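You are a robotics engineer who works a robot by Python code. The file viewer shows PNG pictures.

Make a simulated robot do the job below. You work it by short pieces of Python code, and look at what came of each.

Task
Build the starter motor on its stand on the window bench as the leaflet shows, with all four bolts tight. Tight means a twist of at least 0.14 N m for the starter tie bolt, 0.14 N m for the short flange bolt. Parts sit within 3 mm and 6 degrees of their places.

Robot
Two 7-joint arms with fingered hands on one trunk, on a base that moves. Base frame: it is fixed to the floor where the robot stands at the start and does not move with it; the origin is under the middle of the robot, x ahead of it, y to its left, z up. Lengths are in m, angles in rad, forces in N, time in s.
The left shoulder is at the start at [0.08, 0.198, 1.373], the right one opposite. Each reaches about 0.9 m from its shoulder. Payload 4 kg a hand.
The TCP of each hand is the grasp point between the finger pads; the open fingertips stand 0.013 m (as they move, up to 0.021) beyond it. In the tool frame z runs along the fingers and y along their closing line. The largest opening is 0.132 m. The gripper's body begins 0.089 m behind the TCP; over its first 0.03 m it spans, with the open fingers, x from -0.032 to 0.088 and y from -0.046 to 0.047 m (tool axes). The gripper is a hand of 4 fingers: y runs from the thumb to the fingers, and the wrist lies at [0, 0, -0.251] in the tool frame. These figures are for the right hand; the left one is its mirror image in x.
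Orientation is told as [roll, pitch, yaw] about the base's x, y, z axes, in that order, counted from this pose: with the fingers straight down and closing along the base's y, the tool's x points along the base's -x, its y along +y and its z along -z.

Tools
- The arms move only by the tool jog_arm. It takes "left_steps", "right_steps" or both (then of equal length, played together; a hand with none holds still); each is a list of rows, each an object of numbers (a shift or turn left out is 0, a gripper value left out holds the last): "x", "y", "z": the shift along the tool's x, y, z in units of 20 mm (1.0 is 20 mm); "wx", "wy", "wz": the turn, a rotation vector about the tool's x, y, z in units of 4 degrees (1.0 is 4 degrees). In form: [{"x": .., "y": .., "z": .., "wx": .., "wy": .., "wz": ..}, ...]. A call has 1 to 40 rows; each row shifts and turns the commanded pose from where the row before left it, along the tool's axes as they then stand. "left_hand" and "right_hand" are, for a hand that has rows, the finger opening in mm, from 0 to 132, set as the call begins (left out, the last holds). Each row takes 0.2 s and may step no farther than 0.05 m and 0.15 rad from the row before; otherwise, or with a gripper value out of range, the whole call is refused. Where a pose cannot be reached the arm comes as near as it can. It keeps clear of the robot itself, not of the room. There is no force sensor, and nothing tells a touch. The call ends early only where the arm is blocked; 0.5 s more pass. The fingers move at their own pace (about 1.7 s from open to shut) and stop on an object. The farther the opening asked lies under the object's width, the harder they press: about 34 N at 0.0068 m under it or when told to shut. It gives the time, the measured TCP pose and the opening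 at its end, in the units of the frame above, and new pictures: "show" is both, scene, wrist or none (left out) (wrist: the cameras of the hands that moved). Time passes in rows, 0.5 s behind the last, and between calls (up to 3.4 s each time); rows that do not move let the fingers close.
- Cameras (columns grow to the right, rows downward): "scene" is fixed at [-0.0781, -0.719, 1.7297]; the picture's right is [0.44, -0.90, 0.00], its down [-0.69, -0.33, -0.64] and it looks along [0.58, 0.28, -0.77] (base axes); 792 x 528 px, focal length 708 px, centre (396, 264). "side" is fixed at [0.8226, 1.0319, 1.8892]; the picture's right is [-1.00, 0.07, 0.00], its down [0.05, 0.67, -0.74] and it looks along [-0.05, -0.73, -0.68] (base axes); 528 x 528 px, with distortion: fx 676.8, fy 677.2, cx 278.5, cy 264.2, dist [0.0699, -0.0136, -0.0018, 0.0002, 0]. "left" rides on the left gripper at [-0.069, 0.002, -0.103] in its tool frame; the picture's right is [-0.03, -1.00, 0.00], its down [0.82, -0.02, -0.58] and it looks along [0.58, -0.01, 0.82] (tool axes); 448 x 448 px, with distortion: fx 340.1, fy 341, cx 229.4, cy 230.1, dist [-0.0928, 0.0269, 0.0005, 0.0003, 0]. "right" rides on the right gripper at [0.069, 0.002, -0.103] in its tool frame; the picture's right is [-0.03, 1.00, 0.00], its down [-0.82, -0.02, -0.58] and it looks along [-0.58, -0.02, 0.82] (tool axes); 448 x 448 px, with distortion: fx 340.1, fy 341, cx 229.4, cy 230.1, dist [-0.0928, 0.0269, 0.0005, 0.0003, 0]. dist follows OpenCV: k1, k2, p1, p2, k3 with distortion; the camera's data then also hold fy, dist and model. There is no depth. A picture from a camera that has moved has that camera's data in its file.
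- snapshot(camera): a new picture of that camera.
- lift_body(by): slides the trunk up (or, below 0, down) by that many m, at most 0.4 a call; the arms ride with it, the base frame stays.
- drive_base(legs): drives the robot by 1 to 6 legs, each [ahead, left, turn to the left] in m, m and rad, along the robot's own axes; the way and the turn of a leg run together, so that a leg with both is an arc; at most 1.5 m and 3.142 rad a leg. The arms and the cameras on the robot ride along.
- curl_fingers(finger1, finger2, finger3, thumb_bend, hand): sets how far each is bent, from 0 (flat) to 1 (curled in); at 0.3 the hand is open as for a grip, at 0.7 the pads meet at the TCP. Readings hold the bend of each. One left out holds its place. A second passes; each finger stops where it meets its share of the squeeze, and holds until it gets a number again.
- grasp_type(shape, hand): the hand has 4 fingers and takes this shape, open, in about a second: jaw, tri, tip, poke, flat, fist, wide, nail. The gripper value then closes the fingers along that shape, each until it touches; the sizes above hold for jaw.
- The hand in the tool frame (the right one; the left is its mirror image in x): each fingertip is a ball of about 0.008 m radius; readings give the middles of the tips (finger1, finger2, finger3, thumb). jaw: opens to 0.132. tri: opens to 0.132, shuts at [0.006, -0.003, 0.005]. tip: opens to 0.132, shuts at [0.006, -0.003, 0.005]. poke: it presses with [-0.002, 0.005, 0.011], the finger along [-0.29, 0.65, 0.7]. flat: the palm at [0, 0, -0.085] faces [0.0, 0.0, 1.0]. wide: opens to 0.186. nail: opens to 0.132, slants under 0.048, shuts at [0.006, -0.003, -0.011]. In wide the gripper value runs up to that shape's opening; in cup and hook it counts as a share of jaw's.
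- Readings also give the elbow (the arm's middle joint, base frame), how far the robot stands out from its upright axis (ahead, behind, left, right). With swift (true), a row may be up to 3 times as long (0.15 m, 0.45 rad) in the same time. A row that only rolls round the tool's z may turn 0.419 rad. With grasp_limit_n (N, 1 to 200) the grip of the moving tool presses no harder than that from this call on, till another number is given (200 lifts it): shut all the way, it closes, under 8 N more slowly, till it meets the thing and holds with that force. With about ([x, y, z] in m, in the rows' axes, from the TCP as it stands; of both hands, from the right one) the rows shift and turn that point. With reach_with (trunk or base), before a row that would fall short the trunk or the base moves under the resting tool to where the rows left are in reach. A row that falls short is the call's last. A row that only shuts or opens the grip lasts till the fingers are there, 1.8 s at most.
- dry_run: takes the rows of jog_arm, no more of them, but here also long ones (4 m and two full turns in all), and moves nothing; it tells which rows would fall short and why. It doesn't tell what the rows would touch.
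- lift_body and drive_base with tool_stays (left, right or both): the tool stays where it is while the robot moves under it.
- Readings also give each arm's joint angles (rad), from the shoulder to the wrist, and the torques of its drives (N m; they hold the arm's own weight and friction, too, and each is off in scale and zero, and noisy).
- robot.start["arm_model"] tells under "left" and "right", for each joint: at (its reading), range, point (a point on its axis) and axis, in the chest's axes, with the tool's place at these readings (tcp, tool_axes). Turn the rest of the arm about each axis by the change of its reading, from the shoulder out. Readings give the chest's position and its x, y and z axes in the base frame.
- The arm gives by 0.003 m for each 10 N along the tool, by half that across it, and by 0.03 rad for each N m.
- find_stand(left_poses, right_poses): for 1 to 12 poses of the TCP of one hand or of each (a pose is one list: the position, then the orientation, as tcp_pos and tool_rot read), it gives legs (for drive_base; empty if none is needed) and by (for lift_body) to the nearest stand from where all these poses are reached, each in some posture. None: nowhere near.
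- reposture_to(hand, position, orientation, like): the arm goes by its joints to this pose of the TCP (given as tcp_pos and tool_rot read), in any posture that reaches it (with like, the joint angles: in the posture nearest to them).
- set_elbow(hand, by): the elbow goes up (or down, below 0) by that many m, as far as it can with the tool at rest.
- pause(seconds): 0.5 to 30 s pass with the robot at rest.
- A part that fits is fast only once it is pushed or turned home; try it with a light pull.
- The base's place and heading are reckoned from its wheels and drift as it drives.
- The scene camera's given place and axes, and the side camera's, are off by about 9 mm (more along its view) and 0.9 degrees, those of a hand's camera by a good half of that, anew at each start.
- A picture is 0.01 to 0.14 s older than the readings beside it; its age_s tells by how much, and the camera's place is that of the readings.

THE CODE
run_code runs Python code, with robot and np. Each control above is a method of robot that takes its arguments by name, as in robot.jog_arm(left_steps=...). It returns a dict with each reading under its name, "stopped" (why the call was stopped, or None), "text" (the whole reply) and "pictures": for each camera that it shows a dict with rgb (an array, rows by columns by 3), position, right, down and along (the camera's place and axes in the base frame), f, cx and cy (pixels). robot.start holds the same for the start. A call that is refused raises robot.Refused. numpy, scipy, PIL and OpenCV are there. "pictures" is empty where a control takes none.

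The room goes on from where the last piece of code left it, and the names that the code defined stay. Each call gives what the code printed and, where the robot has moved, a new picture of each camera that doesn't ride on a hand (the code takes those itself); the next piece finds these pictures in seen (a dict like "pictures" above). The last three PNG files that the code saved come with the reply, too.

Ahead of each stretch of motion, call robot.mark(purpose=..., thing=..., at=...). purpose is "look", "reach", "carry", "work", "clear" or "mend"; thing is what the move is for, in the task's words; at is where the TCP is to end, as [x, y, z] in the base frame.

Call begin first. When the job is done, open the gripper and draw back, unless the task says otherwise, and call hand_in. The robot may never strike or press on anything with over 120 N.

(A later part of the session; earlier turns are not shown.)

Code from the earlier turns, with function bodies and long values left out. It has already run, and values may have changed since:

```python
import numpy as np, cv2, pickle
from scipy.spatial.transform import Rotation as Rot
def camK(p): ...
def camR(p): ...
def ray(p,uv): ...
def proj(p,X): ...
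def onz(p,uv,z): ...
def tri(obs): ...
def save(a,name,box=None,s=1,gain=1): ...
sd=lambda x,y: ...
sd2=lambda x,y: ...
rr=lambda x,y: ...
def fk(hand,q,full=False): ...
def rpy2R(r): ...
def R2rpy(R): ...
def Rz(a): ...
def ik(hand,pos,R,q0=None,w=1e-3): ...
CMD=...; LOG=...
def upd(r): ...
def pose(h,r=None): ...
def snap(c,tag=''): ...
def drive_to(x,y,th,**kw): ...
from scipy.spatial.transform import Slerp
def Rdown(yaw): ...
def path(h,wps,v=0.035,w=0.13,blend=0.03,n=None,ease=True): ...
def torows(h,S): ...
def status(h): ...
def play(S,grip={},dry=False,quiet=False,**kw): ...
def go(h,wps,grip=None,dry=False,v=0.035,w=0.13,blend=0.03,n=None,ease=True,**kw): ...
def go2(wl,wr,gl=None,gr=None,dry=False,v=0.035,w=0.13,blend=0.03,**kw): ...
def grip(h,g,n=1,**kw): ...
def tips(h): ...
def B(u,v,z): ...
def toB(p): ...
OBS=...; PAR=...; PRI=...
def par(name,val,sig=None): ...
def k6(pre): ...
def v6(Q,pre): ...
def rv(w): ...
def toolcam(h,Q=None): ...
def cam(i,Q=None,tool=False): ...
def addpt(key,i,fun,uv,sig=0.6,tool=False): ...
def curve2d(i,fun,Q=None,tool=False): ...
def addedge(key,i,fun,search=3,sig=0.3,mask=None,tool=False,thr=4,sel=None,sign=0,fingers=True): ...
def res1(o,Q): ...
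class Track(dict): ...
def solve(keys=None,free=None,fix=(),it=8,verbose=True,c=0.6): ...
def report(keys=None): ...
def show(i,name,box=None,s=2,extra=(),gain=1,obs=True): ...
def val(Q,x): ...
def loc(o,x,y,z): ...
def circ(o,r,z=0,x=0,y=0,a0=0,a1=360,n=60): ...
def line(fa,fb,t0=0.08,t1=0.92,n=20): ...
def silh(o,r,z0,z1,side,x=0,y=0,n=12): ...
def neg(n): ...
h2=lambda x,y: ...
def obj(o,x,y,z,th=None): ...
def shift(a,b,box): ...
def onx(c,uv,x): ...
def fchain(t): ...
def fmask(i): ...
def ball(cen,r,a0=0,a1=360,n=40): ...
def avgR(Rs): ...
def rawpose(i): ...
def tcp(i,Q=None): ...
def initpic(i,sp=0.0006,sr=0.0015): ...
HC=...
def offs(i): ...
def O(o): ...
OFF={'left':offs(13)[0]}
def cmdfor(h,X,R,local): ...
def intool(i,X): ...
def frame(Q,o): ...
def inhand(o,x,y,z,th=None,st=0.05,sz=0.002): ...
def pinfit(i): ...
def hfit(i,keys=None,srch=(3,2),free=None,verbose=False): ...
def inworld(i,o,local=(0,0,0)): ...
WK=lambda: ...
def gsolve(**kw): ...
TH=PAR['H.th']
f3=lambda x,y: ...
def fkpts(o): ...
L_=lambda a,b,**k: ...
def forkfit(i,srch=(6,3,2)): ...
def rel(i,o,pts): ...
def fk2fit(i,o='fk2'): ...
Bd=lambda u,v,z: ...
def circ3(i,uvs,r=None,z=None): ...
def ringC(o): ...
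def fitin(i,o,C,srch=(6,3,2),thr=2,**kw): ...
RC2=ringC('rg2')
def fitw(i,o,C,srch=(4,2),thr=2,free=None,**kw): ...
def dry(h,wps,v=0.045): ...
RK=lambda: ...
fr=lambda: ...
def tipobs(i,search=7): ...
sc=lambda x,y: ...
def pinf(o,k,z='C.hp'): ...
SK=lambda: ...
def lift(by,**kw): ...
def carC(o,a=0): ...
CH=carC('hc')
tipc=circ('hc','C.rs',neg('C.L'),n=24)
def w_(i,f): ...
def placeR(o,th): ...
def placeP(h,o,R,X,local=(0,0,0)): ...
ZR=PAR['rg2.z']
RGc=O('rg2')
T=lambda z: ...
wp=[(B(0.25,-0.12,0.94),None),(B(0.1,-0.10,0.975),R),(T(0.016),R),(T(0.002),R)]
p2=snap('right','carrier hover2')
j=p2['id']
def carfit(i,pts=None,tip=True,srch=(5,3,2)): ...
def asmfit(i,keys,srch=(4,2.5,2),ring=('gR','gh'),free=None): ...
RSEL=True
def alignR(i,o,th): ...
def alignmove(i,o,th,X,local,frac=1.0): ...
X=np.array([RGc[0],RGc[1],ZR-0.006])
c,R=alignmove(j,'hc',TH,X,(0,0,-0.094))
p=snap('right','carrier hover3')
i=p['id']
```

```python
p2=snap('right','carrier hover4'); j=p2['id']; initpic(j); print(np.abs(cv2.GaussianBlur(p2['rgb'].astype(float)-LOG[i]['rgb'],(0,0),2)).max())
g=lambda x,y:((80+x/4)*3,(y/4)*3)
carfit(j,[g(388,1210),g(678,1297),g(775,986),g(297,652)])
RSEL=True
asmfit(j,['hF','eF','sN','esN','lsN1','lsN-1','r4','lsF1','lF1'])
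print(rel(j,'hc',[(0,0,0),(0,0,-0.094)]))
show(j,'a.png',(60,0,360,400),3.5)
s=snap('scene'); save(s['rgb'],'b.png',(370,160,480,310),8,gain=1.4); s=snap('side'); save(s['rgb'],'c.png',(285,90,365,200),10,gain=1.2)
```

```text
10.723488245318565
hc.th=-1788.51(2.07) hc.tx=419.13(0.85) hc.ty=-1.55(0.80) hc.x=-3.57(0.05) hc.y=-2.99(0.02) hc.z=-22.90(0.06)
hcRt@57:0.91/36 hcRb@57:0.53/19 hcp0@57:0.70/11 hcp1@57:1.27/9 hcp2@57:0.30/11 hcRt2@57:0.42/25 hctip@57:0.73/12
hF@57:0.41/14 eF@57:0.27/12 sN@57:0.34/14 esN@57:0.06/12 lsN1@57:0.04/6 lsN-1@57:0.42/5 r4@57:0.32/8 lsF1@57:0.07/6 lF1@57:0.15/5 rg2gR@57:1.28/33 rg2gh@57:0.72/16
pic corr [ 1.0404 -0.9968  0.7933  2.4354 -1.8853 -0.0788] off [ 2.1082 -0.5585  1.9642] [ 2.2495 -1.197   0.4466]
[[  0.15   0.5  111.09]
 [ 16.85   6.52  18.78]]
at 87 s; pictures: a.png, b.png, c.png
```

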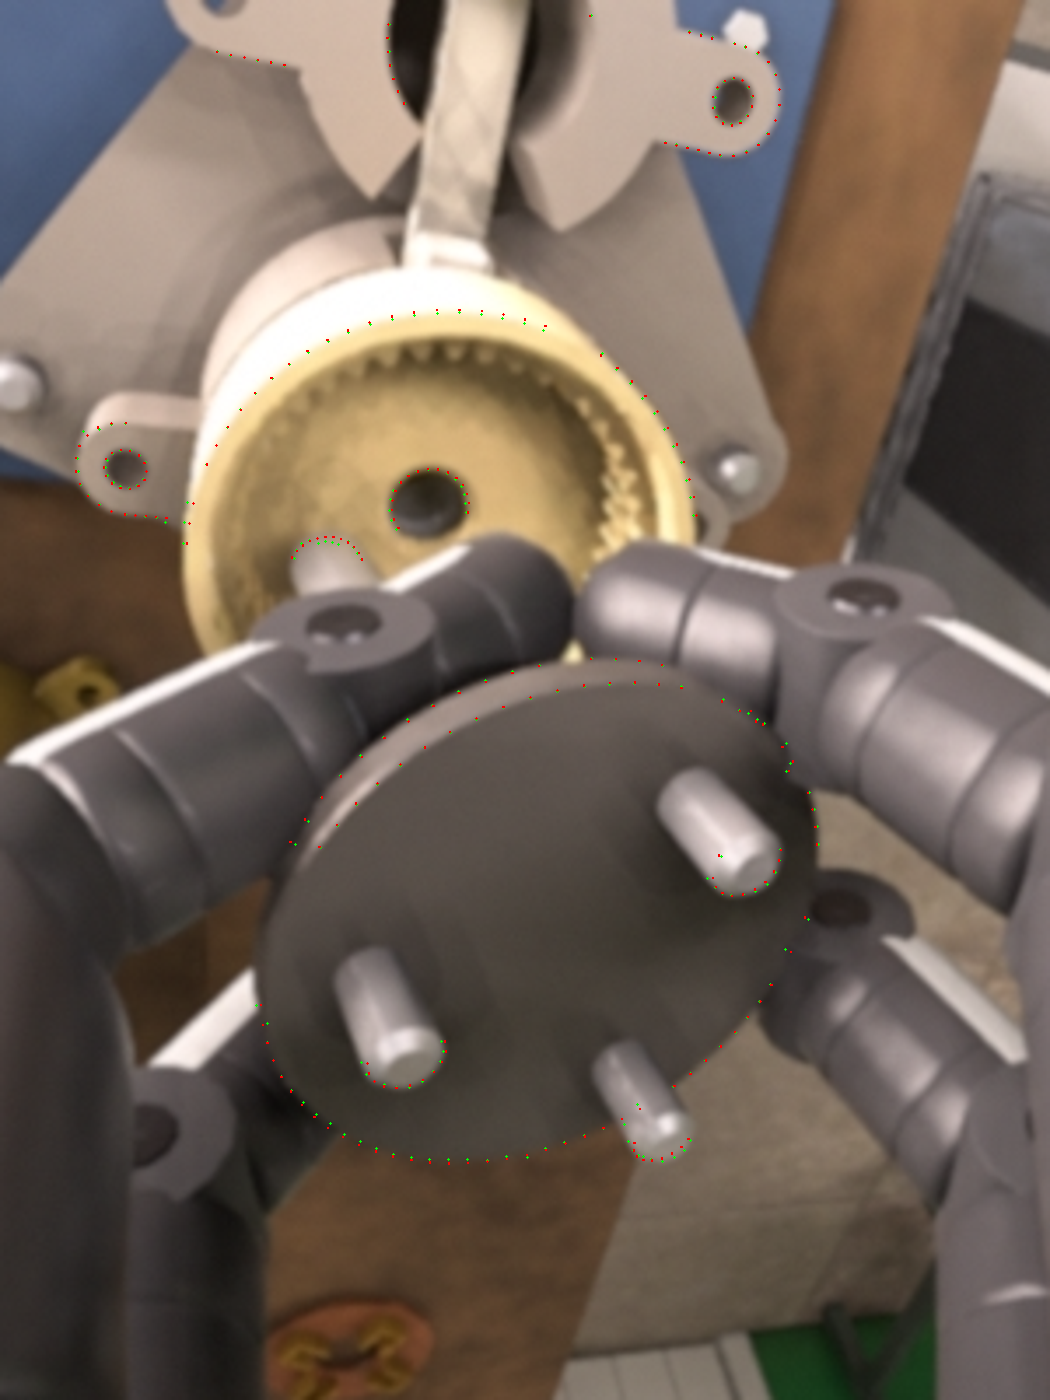

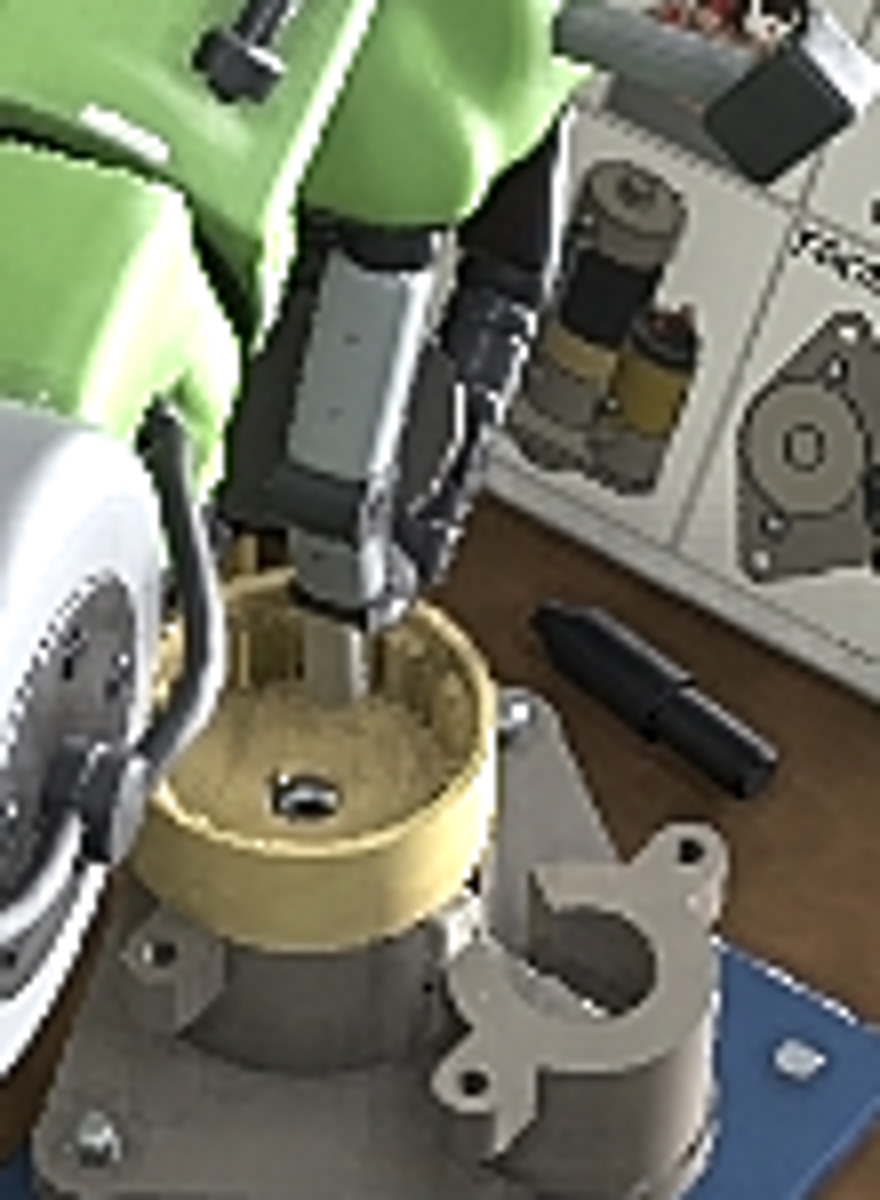

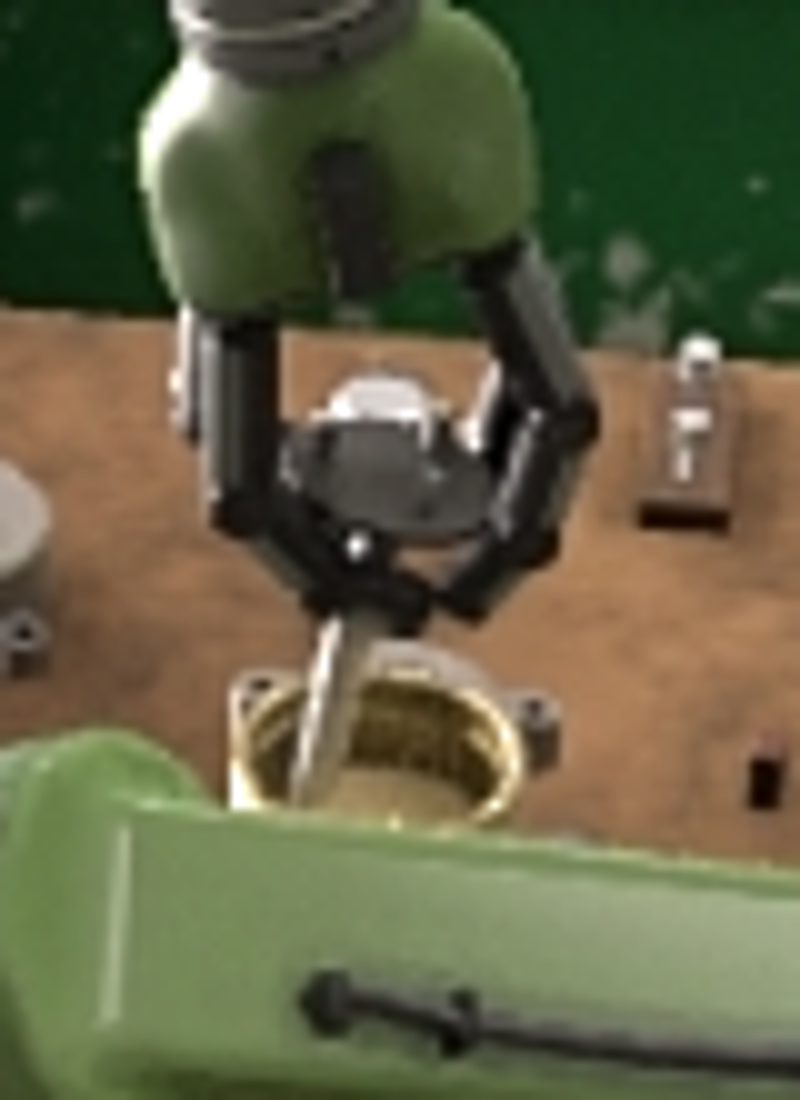

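```python
e=rel(j,'hc',[(0,0,-0.094)])[0]; hole=np.array([-0.4,0.3])
c=CMD['right'][0]
go('right',[(c+Bd(hole[0]-e[0],hole[1]-e[1],-4),None),(c+Bd(hole[0]-e[0],hole[1]-e[1],7.5-e[2]),None)],v=0.005,blend=0.003); tips('right')
p2=snap('right','carrier tip'); j=p2['id']; initpic(j)
carfit(j,srch=(8,4,2))
asmfit(j,['hF','eF','sN','esN','lsN1','lsN-1','r4','lsF1','lF1'],ring=('gR',))
print(rel(j,'hc',[(0,0,0),(0,0,-0.094)]))
show(j,'a.png',(60,0,360,400),3.5,extra=[RC2['gh']])
```

```text
right pos [ 0.5748 -0.4145  0.9385] rpy [ 0.233 -0.021  1.583] | meas-cmd mm [2.  2.  0.1] mrad [-0.1  1.  -0.9] w 0.0103 t 89.3
tips [[18.1, 5.3, 2.3], [-18.0, 8.0, 3.4], [-18.2, -7.2, 3.1], [19.3, -8.5, 3.3]] [0.72, 0.7, 0.71, 0.67] jaw
hc.th=-1786.98(2.22) hc.tx=413.18(1.03) hc.ty=29.54(0.78) hc.x=-2.93(0.05) hc.y=-3.14(0.02) hc.z=-23.43(0.07)
hcRt@60:0.74/36 hcRb@60:0.58/23 hcp0@60:0.36/11 hcp1@60:0.47/6 hcp2@60:0.69/10 hcRt2@60:0.54/27 hctip@60:0.26/11
hF@60:0.25/14 eF@60:0.13/11 sN@60:0.22/14 esN@60:0.14/12 lsN1@60:0.12/6 lsN-1@60:0.74/6 r4@60:0.24/12 lsF1@60:0.11/6 lF1@60:0.09/5 rg2gR@60:1.62/29
pic corr [ 0.12   -1.0507  0.6775  2.8088 -0.927  -0.7539] off [ 1.5055 -0.083   2.2471] [ 2.9432  0.3794 -0.1858]
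[[-17.35  -5.97 100.54]
 [ -0.72  -2.82   8.08]]
at 89 s; pictures: scene, side, a.png
```

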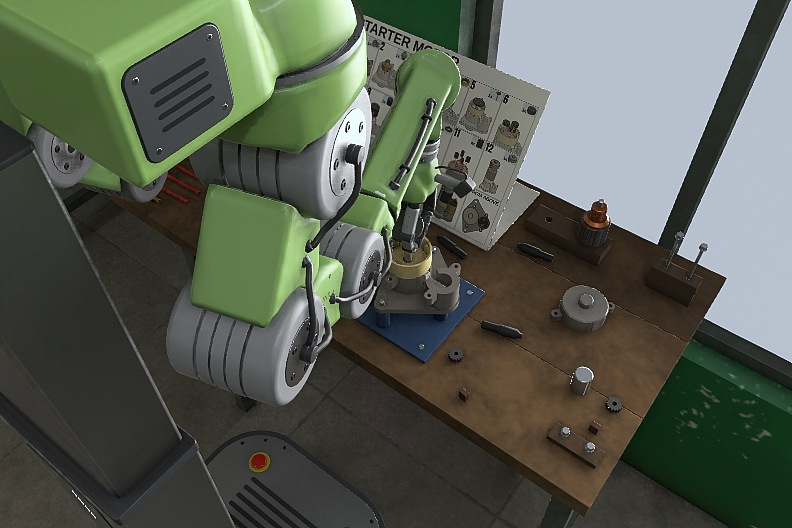

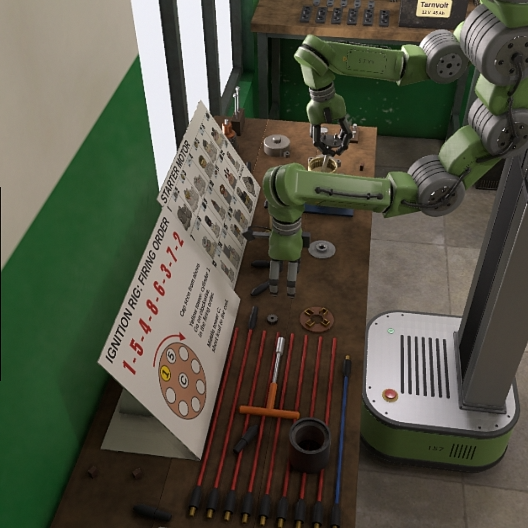

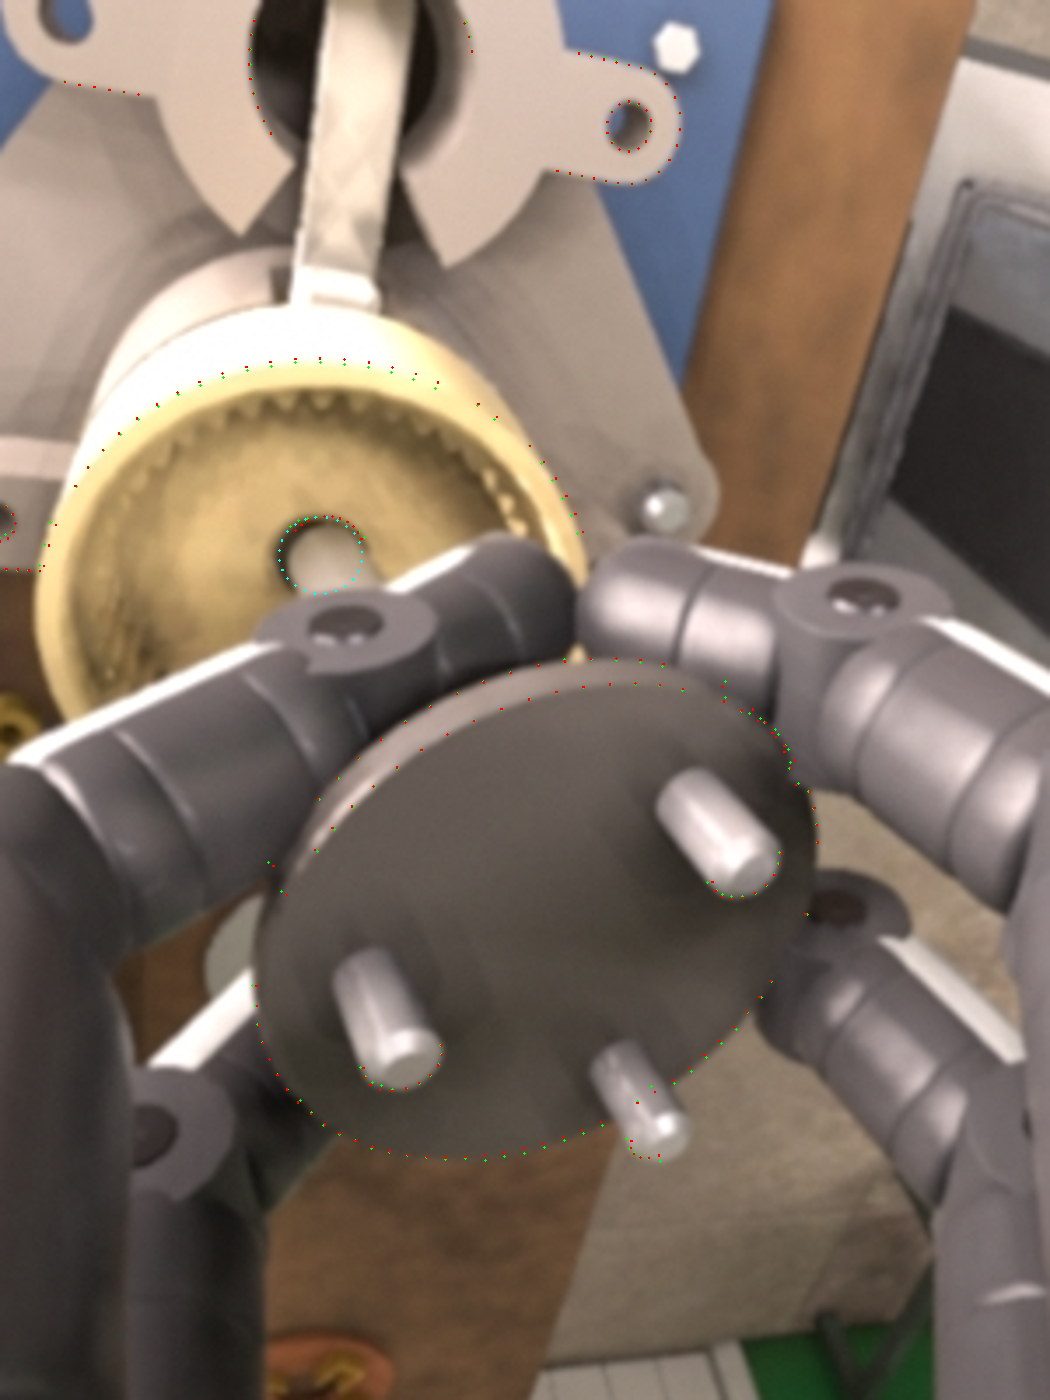

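```python
a=np.hstack([LOG[k]['rgb'][125:190,120:190] for k in (57,60)]); save(a,'a.png',None,10)
s=snap('scene'); k=s['id']
show(k,'b.png',(385,230,440,285),18,gain=1.3,extra=[w_(j,tipc)(PAR),circ('rg2',0.0065,-0.026),RC2['gR']])
a=np.hstack([LOG[k]['rgb'][170:350,120:310] for k in (57,60)]); save(a,'c.png',None,4,gain=1.4)
```

```text
at 89 s; pictures: a.png, b.png, c.png
```

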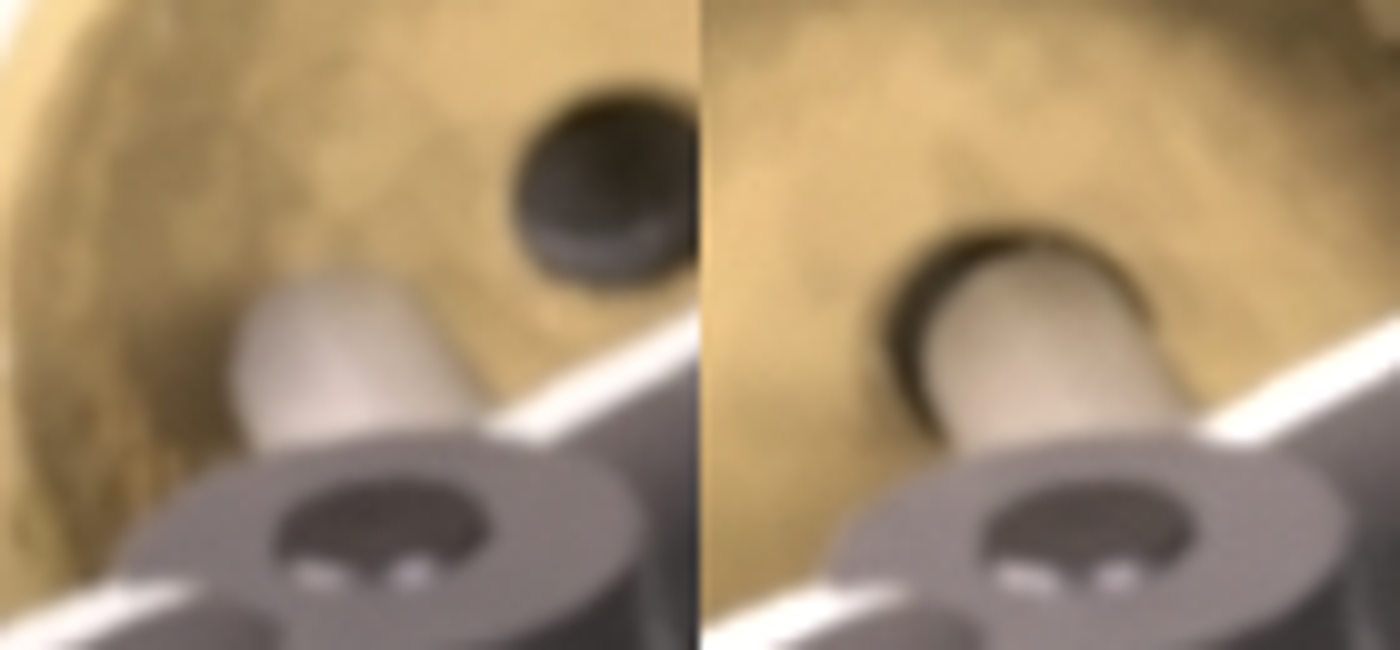

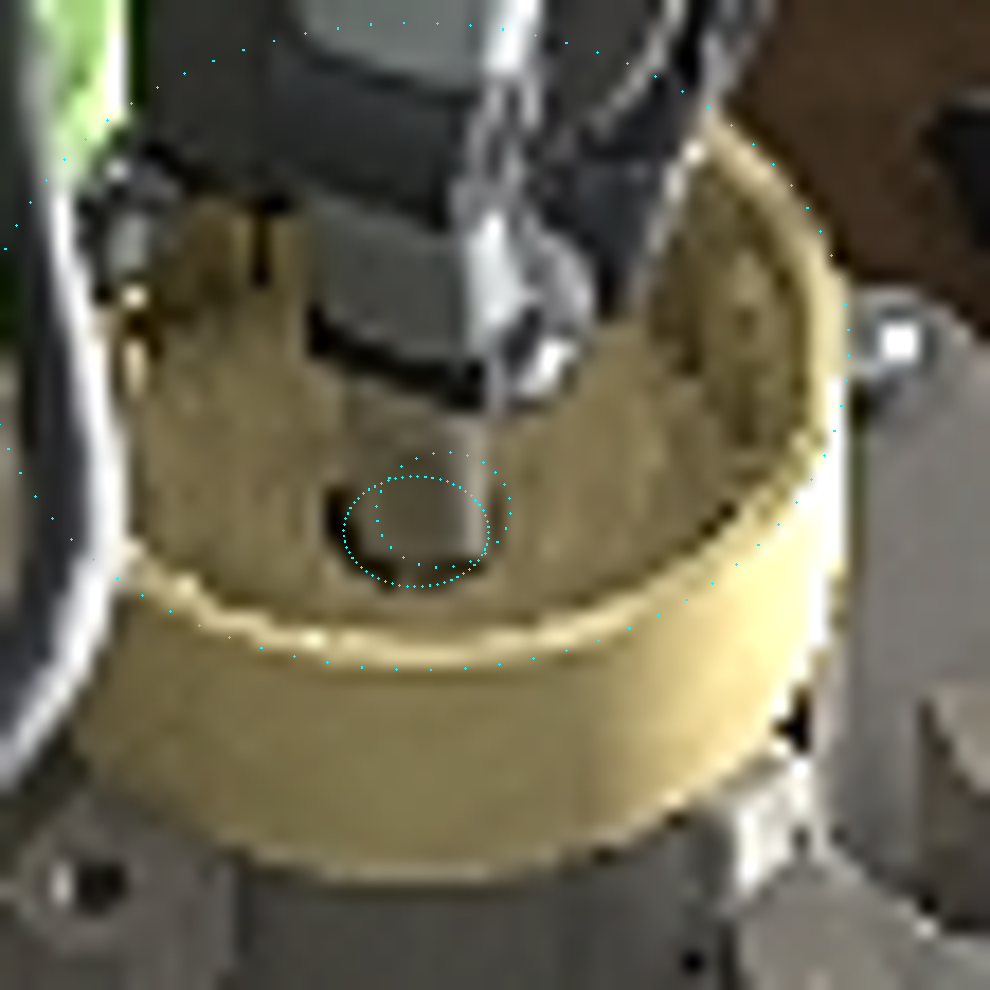

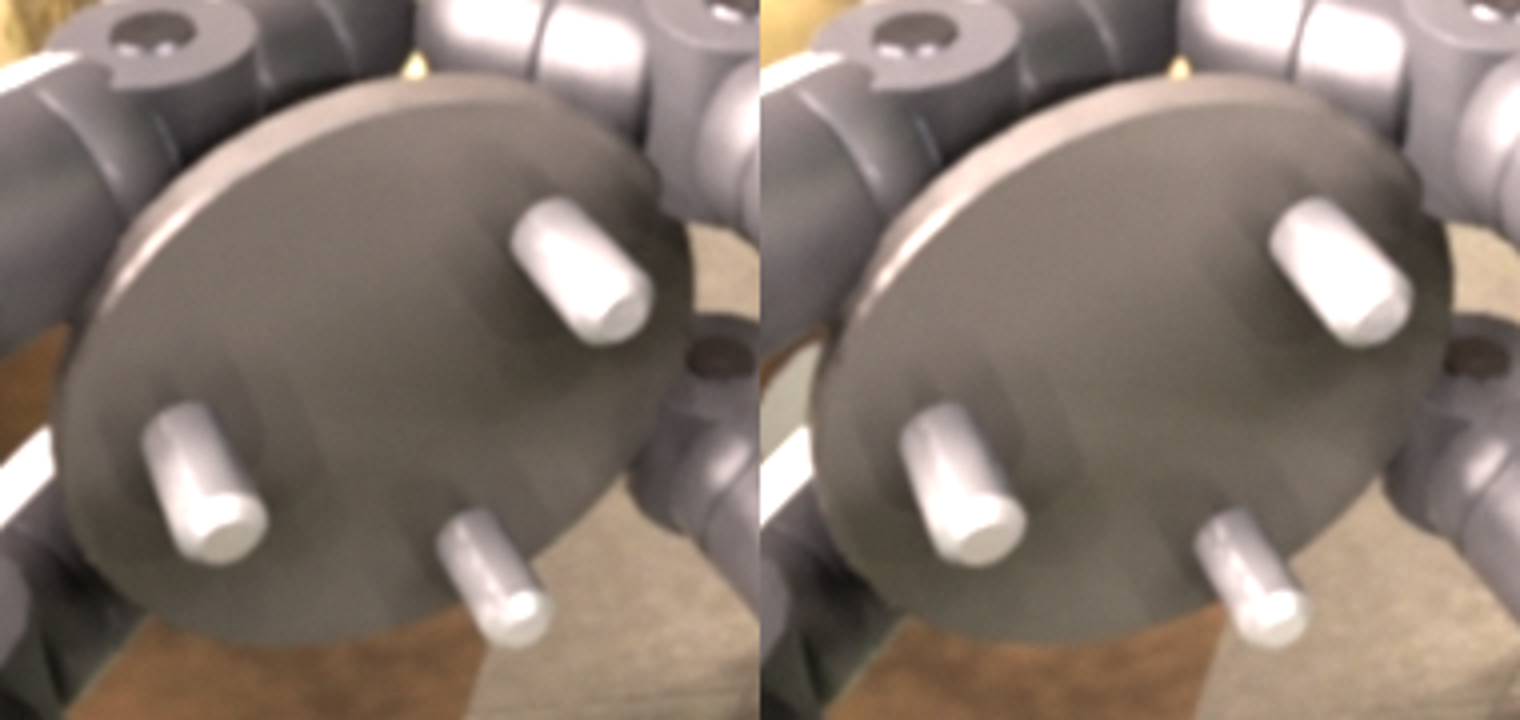

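```python
c=CMD['right'][0]
go('right',[(c+Bd(0.6,1.2,-2.5),None),(c+Bd(0.9,1.3,-8.5),None),(c+Bd(8,3.2,-11),None),(c+Bd(17,6,-14),None)],v=0.003,blend=0.002); tips('right')
p2=snap('right','carrier entered'); j=p2['id']; initpic(j)
asmfit(j,['hF','eF','sN','esN','lsN1','lsN-1','r4','lsF1','lF1'],ring=('gR',))
show(j,'a.png',(60,0,360,400),3.5,extra=[RC2['gh']]+[(f,True) for f in CH.values()])
s=snap('side'); save(s['rgb'],'c.png',(285,90,365,200),8,gain=1.2)
```

```text
right pos [ 0.5916 -0.4133  0.9262] rpy [ 0.233 -0.021  1.583] | meas-cmd mm [1.  0.8 1.8] mrad [-0.1  1.  -0.9] w 0.0092 t 92.0
tips [[18.1, 5.3, 2.3], [-18.0, 8.0, 3.4], [-18.2, -7.2, 3.1], [19.4, -8.3, 2.5]] [0.72, 0.7, 0.71, 0.68] jaw
hF@62:0.27/13 eF@62:0.31/12 sN@62:0.24/14 esN@62:0.11/12 lsN1@62:0.11/6 lsN-1@62:0.31/6 r4@62:0.21/14 lsF1@62:0.09/6 lF1@62:0.25/4 rg2gR@62:1.96/29
pic corr [ 0.0945 -0.7266  0.4093 -0.0943 -2.6348  0.0564] off [ 1.7874 -0.352   2.5787] [-0.0382 -1.1101 -0.1943]
at 92 s; pictures: scene, side, a.png, c.png
```

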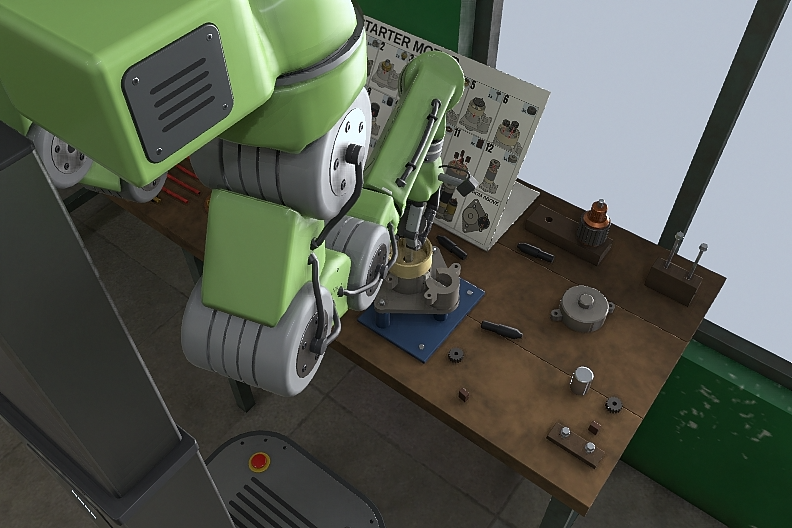

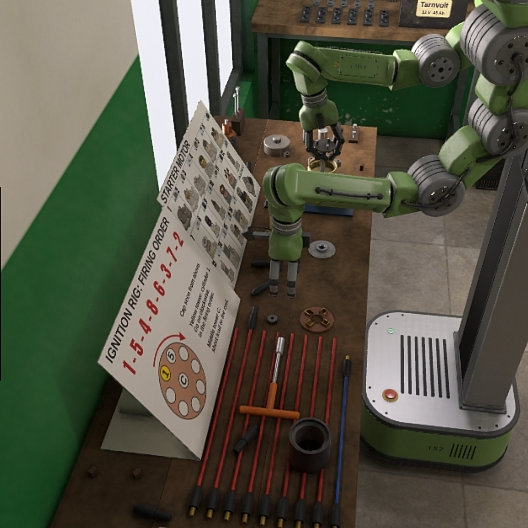

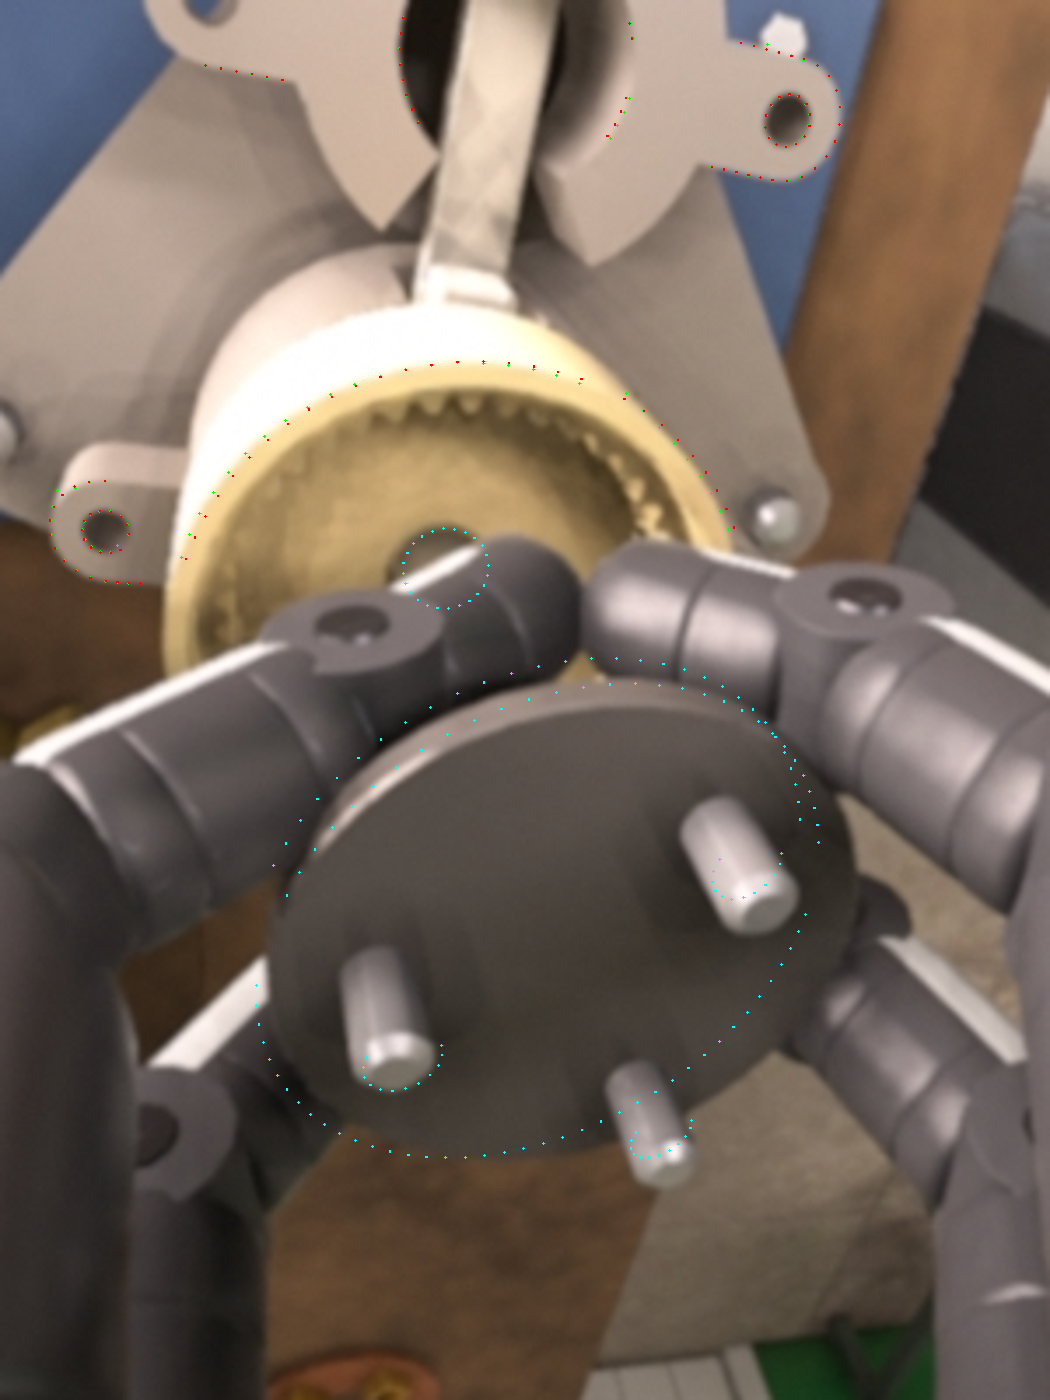

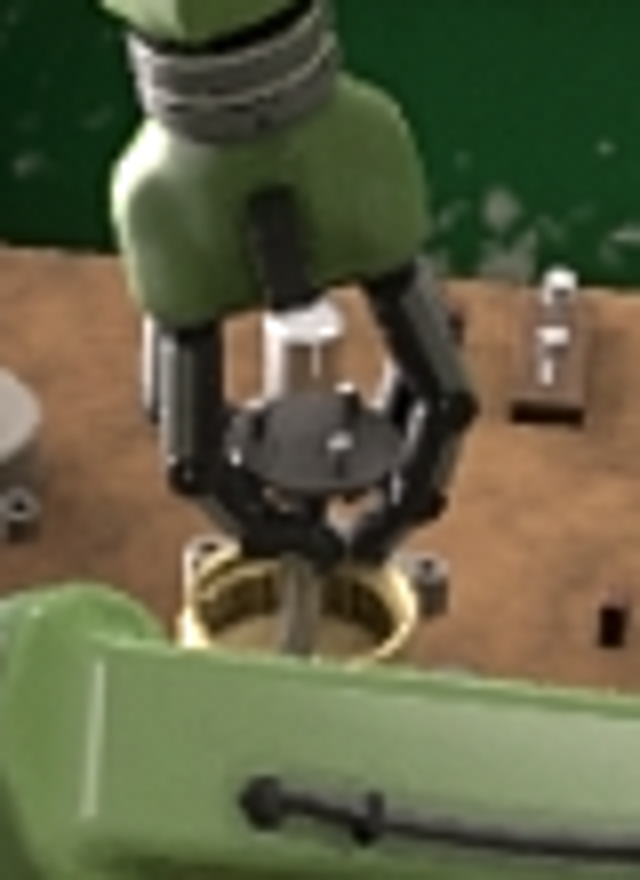

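```python
g=lambda x,y:((60+x/3.5)*3,(y/3.5)*3)
carfit(j,[g(395,1062),g(663,1163),g(762,902)],tip=False)
print(rel(j,'hc',[(0,0,0),(0,0,-0.094)]))
fitw(j,'rg2',{'gR':RC2['gR']},sel=lambda uv: uv[:,1]<160,free=['rg2.x','rg2.y']); print((toB(O('rg2'))-[0,0,PAR['H.z']])*1000)
```

```text
hc.th=-1785.04(2.13) hc.tx=257.94(1.91) hc.ty=29.31(1.56) hc.x=-3.67(0.06) hc.y=-1.45(0.02) hc.z=-24.91(0.06)
hcRt@62:0.41/32 hcRb@62:0.49/25 hcp0@62:0.28/11 hcp1@62:1.05/8 hcp2@62:0.55/11 hcRt2@62:0.42/25
[[-1.48  0.28 88.72]
 [ 1.17  0.09 -5.24]]
rg2.x=601.17(0.07) rg2.y=-411.29(0.05)
rg2gR@62:0.14/28
[ 0.1754  0.5095 28.9009]
at 92 s; pictures: none, as the robot has not moved
```

```python
cp,cR=CMD['right']; pl=O('hc'); P0=cp+cR@pl
R2=Rdown(R2rpy(cR)[2]); P1=P0+Bd(1.2,0,-16); P2=P0+Bd(1.6,0,-19)
S=path('right',[(P1-cR@pl,cR)],v=0.005,ease=False)
sl=Slerp([0,1],Rot.from_matrix([cR,R2]))
for t in np.linspace(0,1,7)[1:]:
    Rt=sl([t]).as_matrix()[0]; S.append((P1+(P2-P1)*t-Rt@pl,Rt))
play({'right':S}); tips('right')
p2=snap('right','carrier low'); j=p2['id']; initpic(j)
asmfit(j,['hF','eF','sN','esN','lsN1','lsN-1','r4','lsF1','lF1'],ring=('gR',))
PAR['hc.tx']=0.03
show(j,'a.png',(60,0,360,400),3.5,extra=[RC2['gh']]+[(f,True) for f in CH.values()])
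print(toB(tcp(j)[0])-[0,0,ZR])
```

```text
right pos [ 0.5982 -0.4118  0.9078] rpy [ 0.003 -0.005  1.586] | meas-cmd mm [0.3 3.  3.3] mrad [5.  3.1 2.1] w 0.0093 t 94.3
tips [[18.1, 5.3, 2.3], [-18.0, 8.0, 3.4], [-18.2, -6.6, 2.1], [19.4, -8.3, 2.5]] [0.72, 0.7, 0.71, 0.68] jaw
hF@64:0.28/6 eF@64:0.19/7 sN@64:0.11/14 esN@64:0.11/12 lsN1@64:0.12/6 lsN-1@64:0.33/6 r4@64:0.38/10 lsF1@64:0.09/6 rg2gR@64:0.27/20
pic corr [ 0.5909 -1.1228  0.4941  0.4213 -0.6578  0.6078] off [0.5416 0.6958 2.8376] [5.1957 2.2676 2.881 ]
[-0.0019 -0.0028  0.0162]
at 94 s; pictures: scene, side, a.png
```

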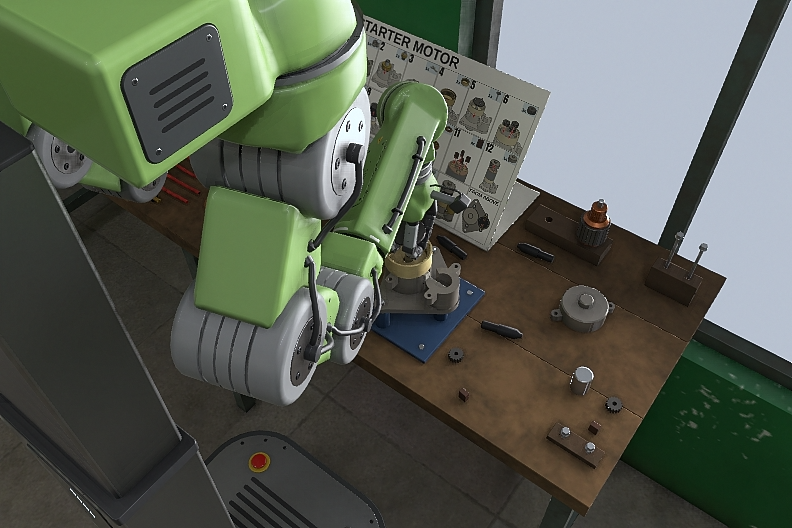

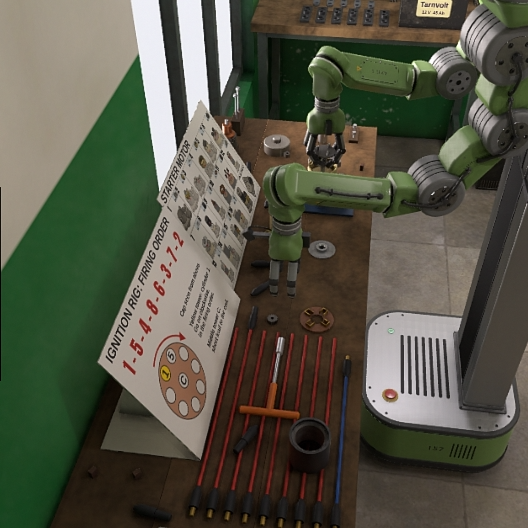

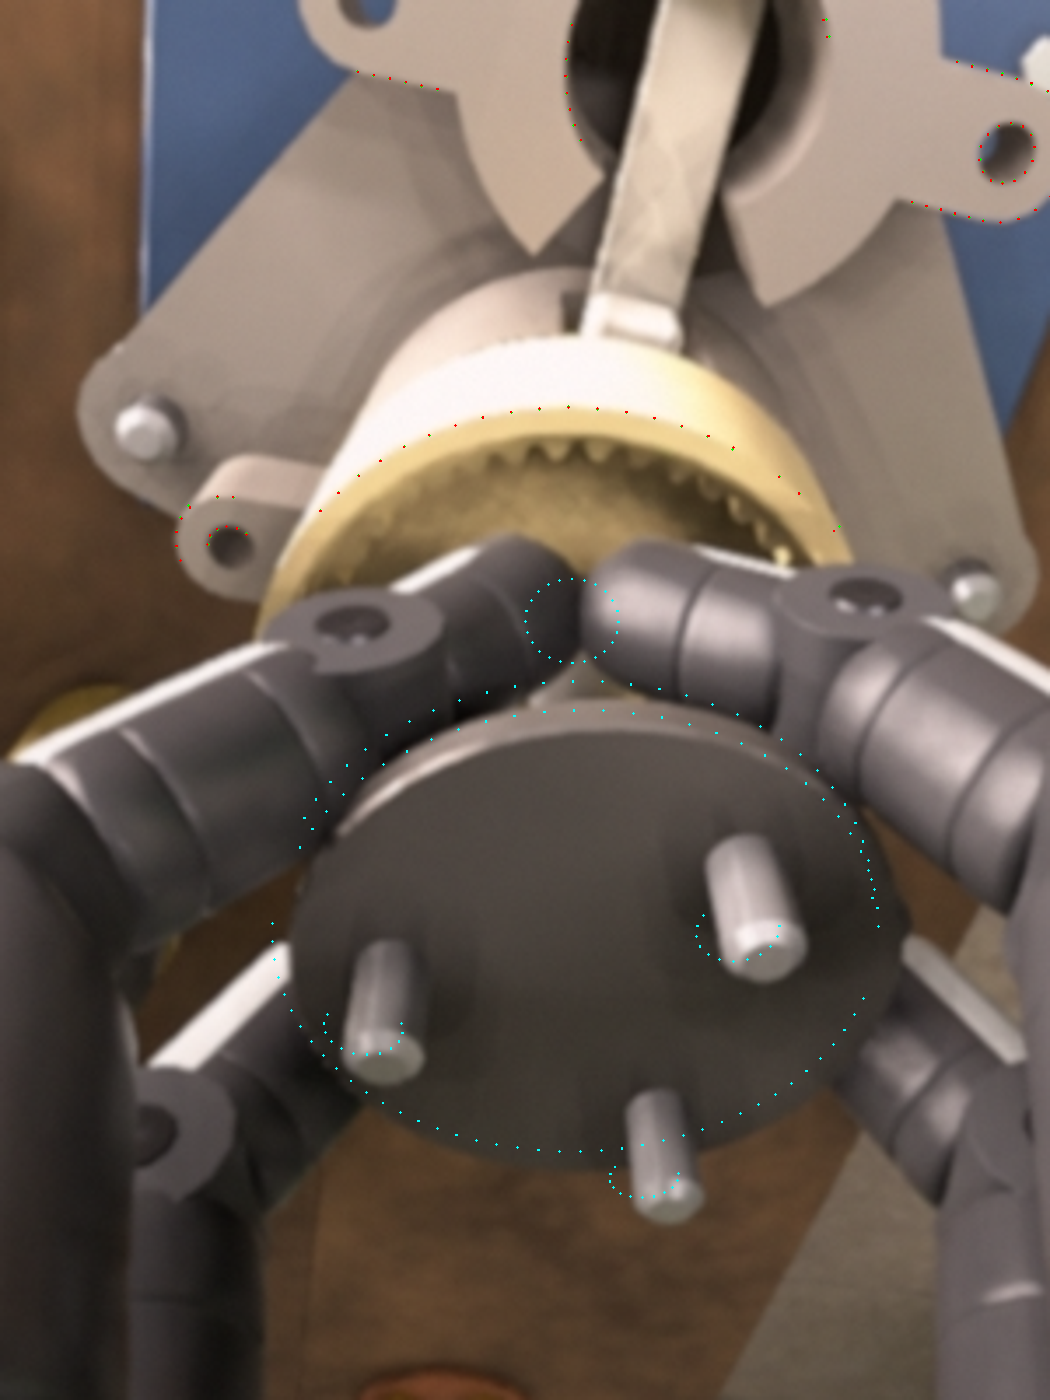

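```python
c=CMD['right'][0]
robot.mark(purpose='clear',thing='planet carrier shaft (step 5)',at=list(c))
go('right',[(c+Bd(2.3,2.6,-1.5),None)],n=4,grip=62); tips('right')
p2=snap('right','carrier let go'); j=p2['id']; initpic(j)
show(j,'a.png',None,3,extra=[RC2['gR']])
```

```text
right pos [ 0.6027 -0.4103  0.9048] rpy [0.001 0.001 1.585] | meas-cmd mm [2.  2.5 1.8] mrad [-1.   1.   1.1] w 0.0626 t 96.0
tips [[18.6, 39.0, 4.7], [-17.3, 38.6, 5.2], [-18.2, -38.7, 5.4], [18.9, -38.9, 5.2]] [0.51, 0.51, 0.51, 0.51] jaw
at 96 s; pictures: scene, side, a.png
```

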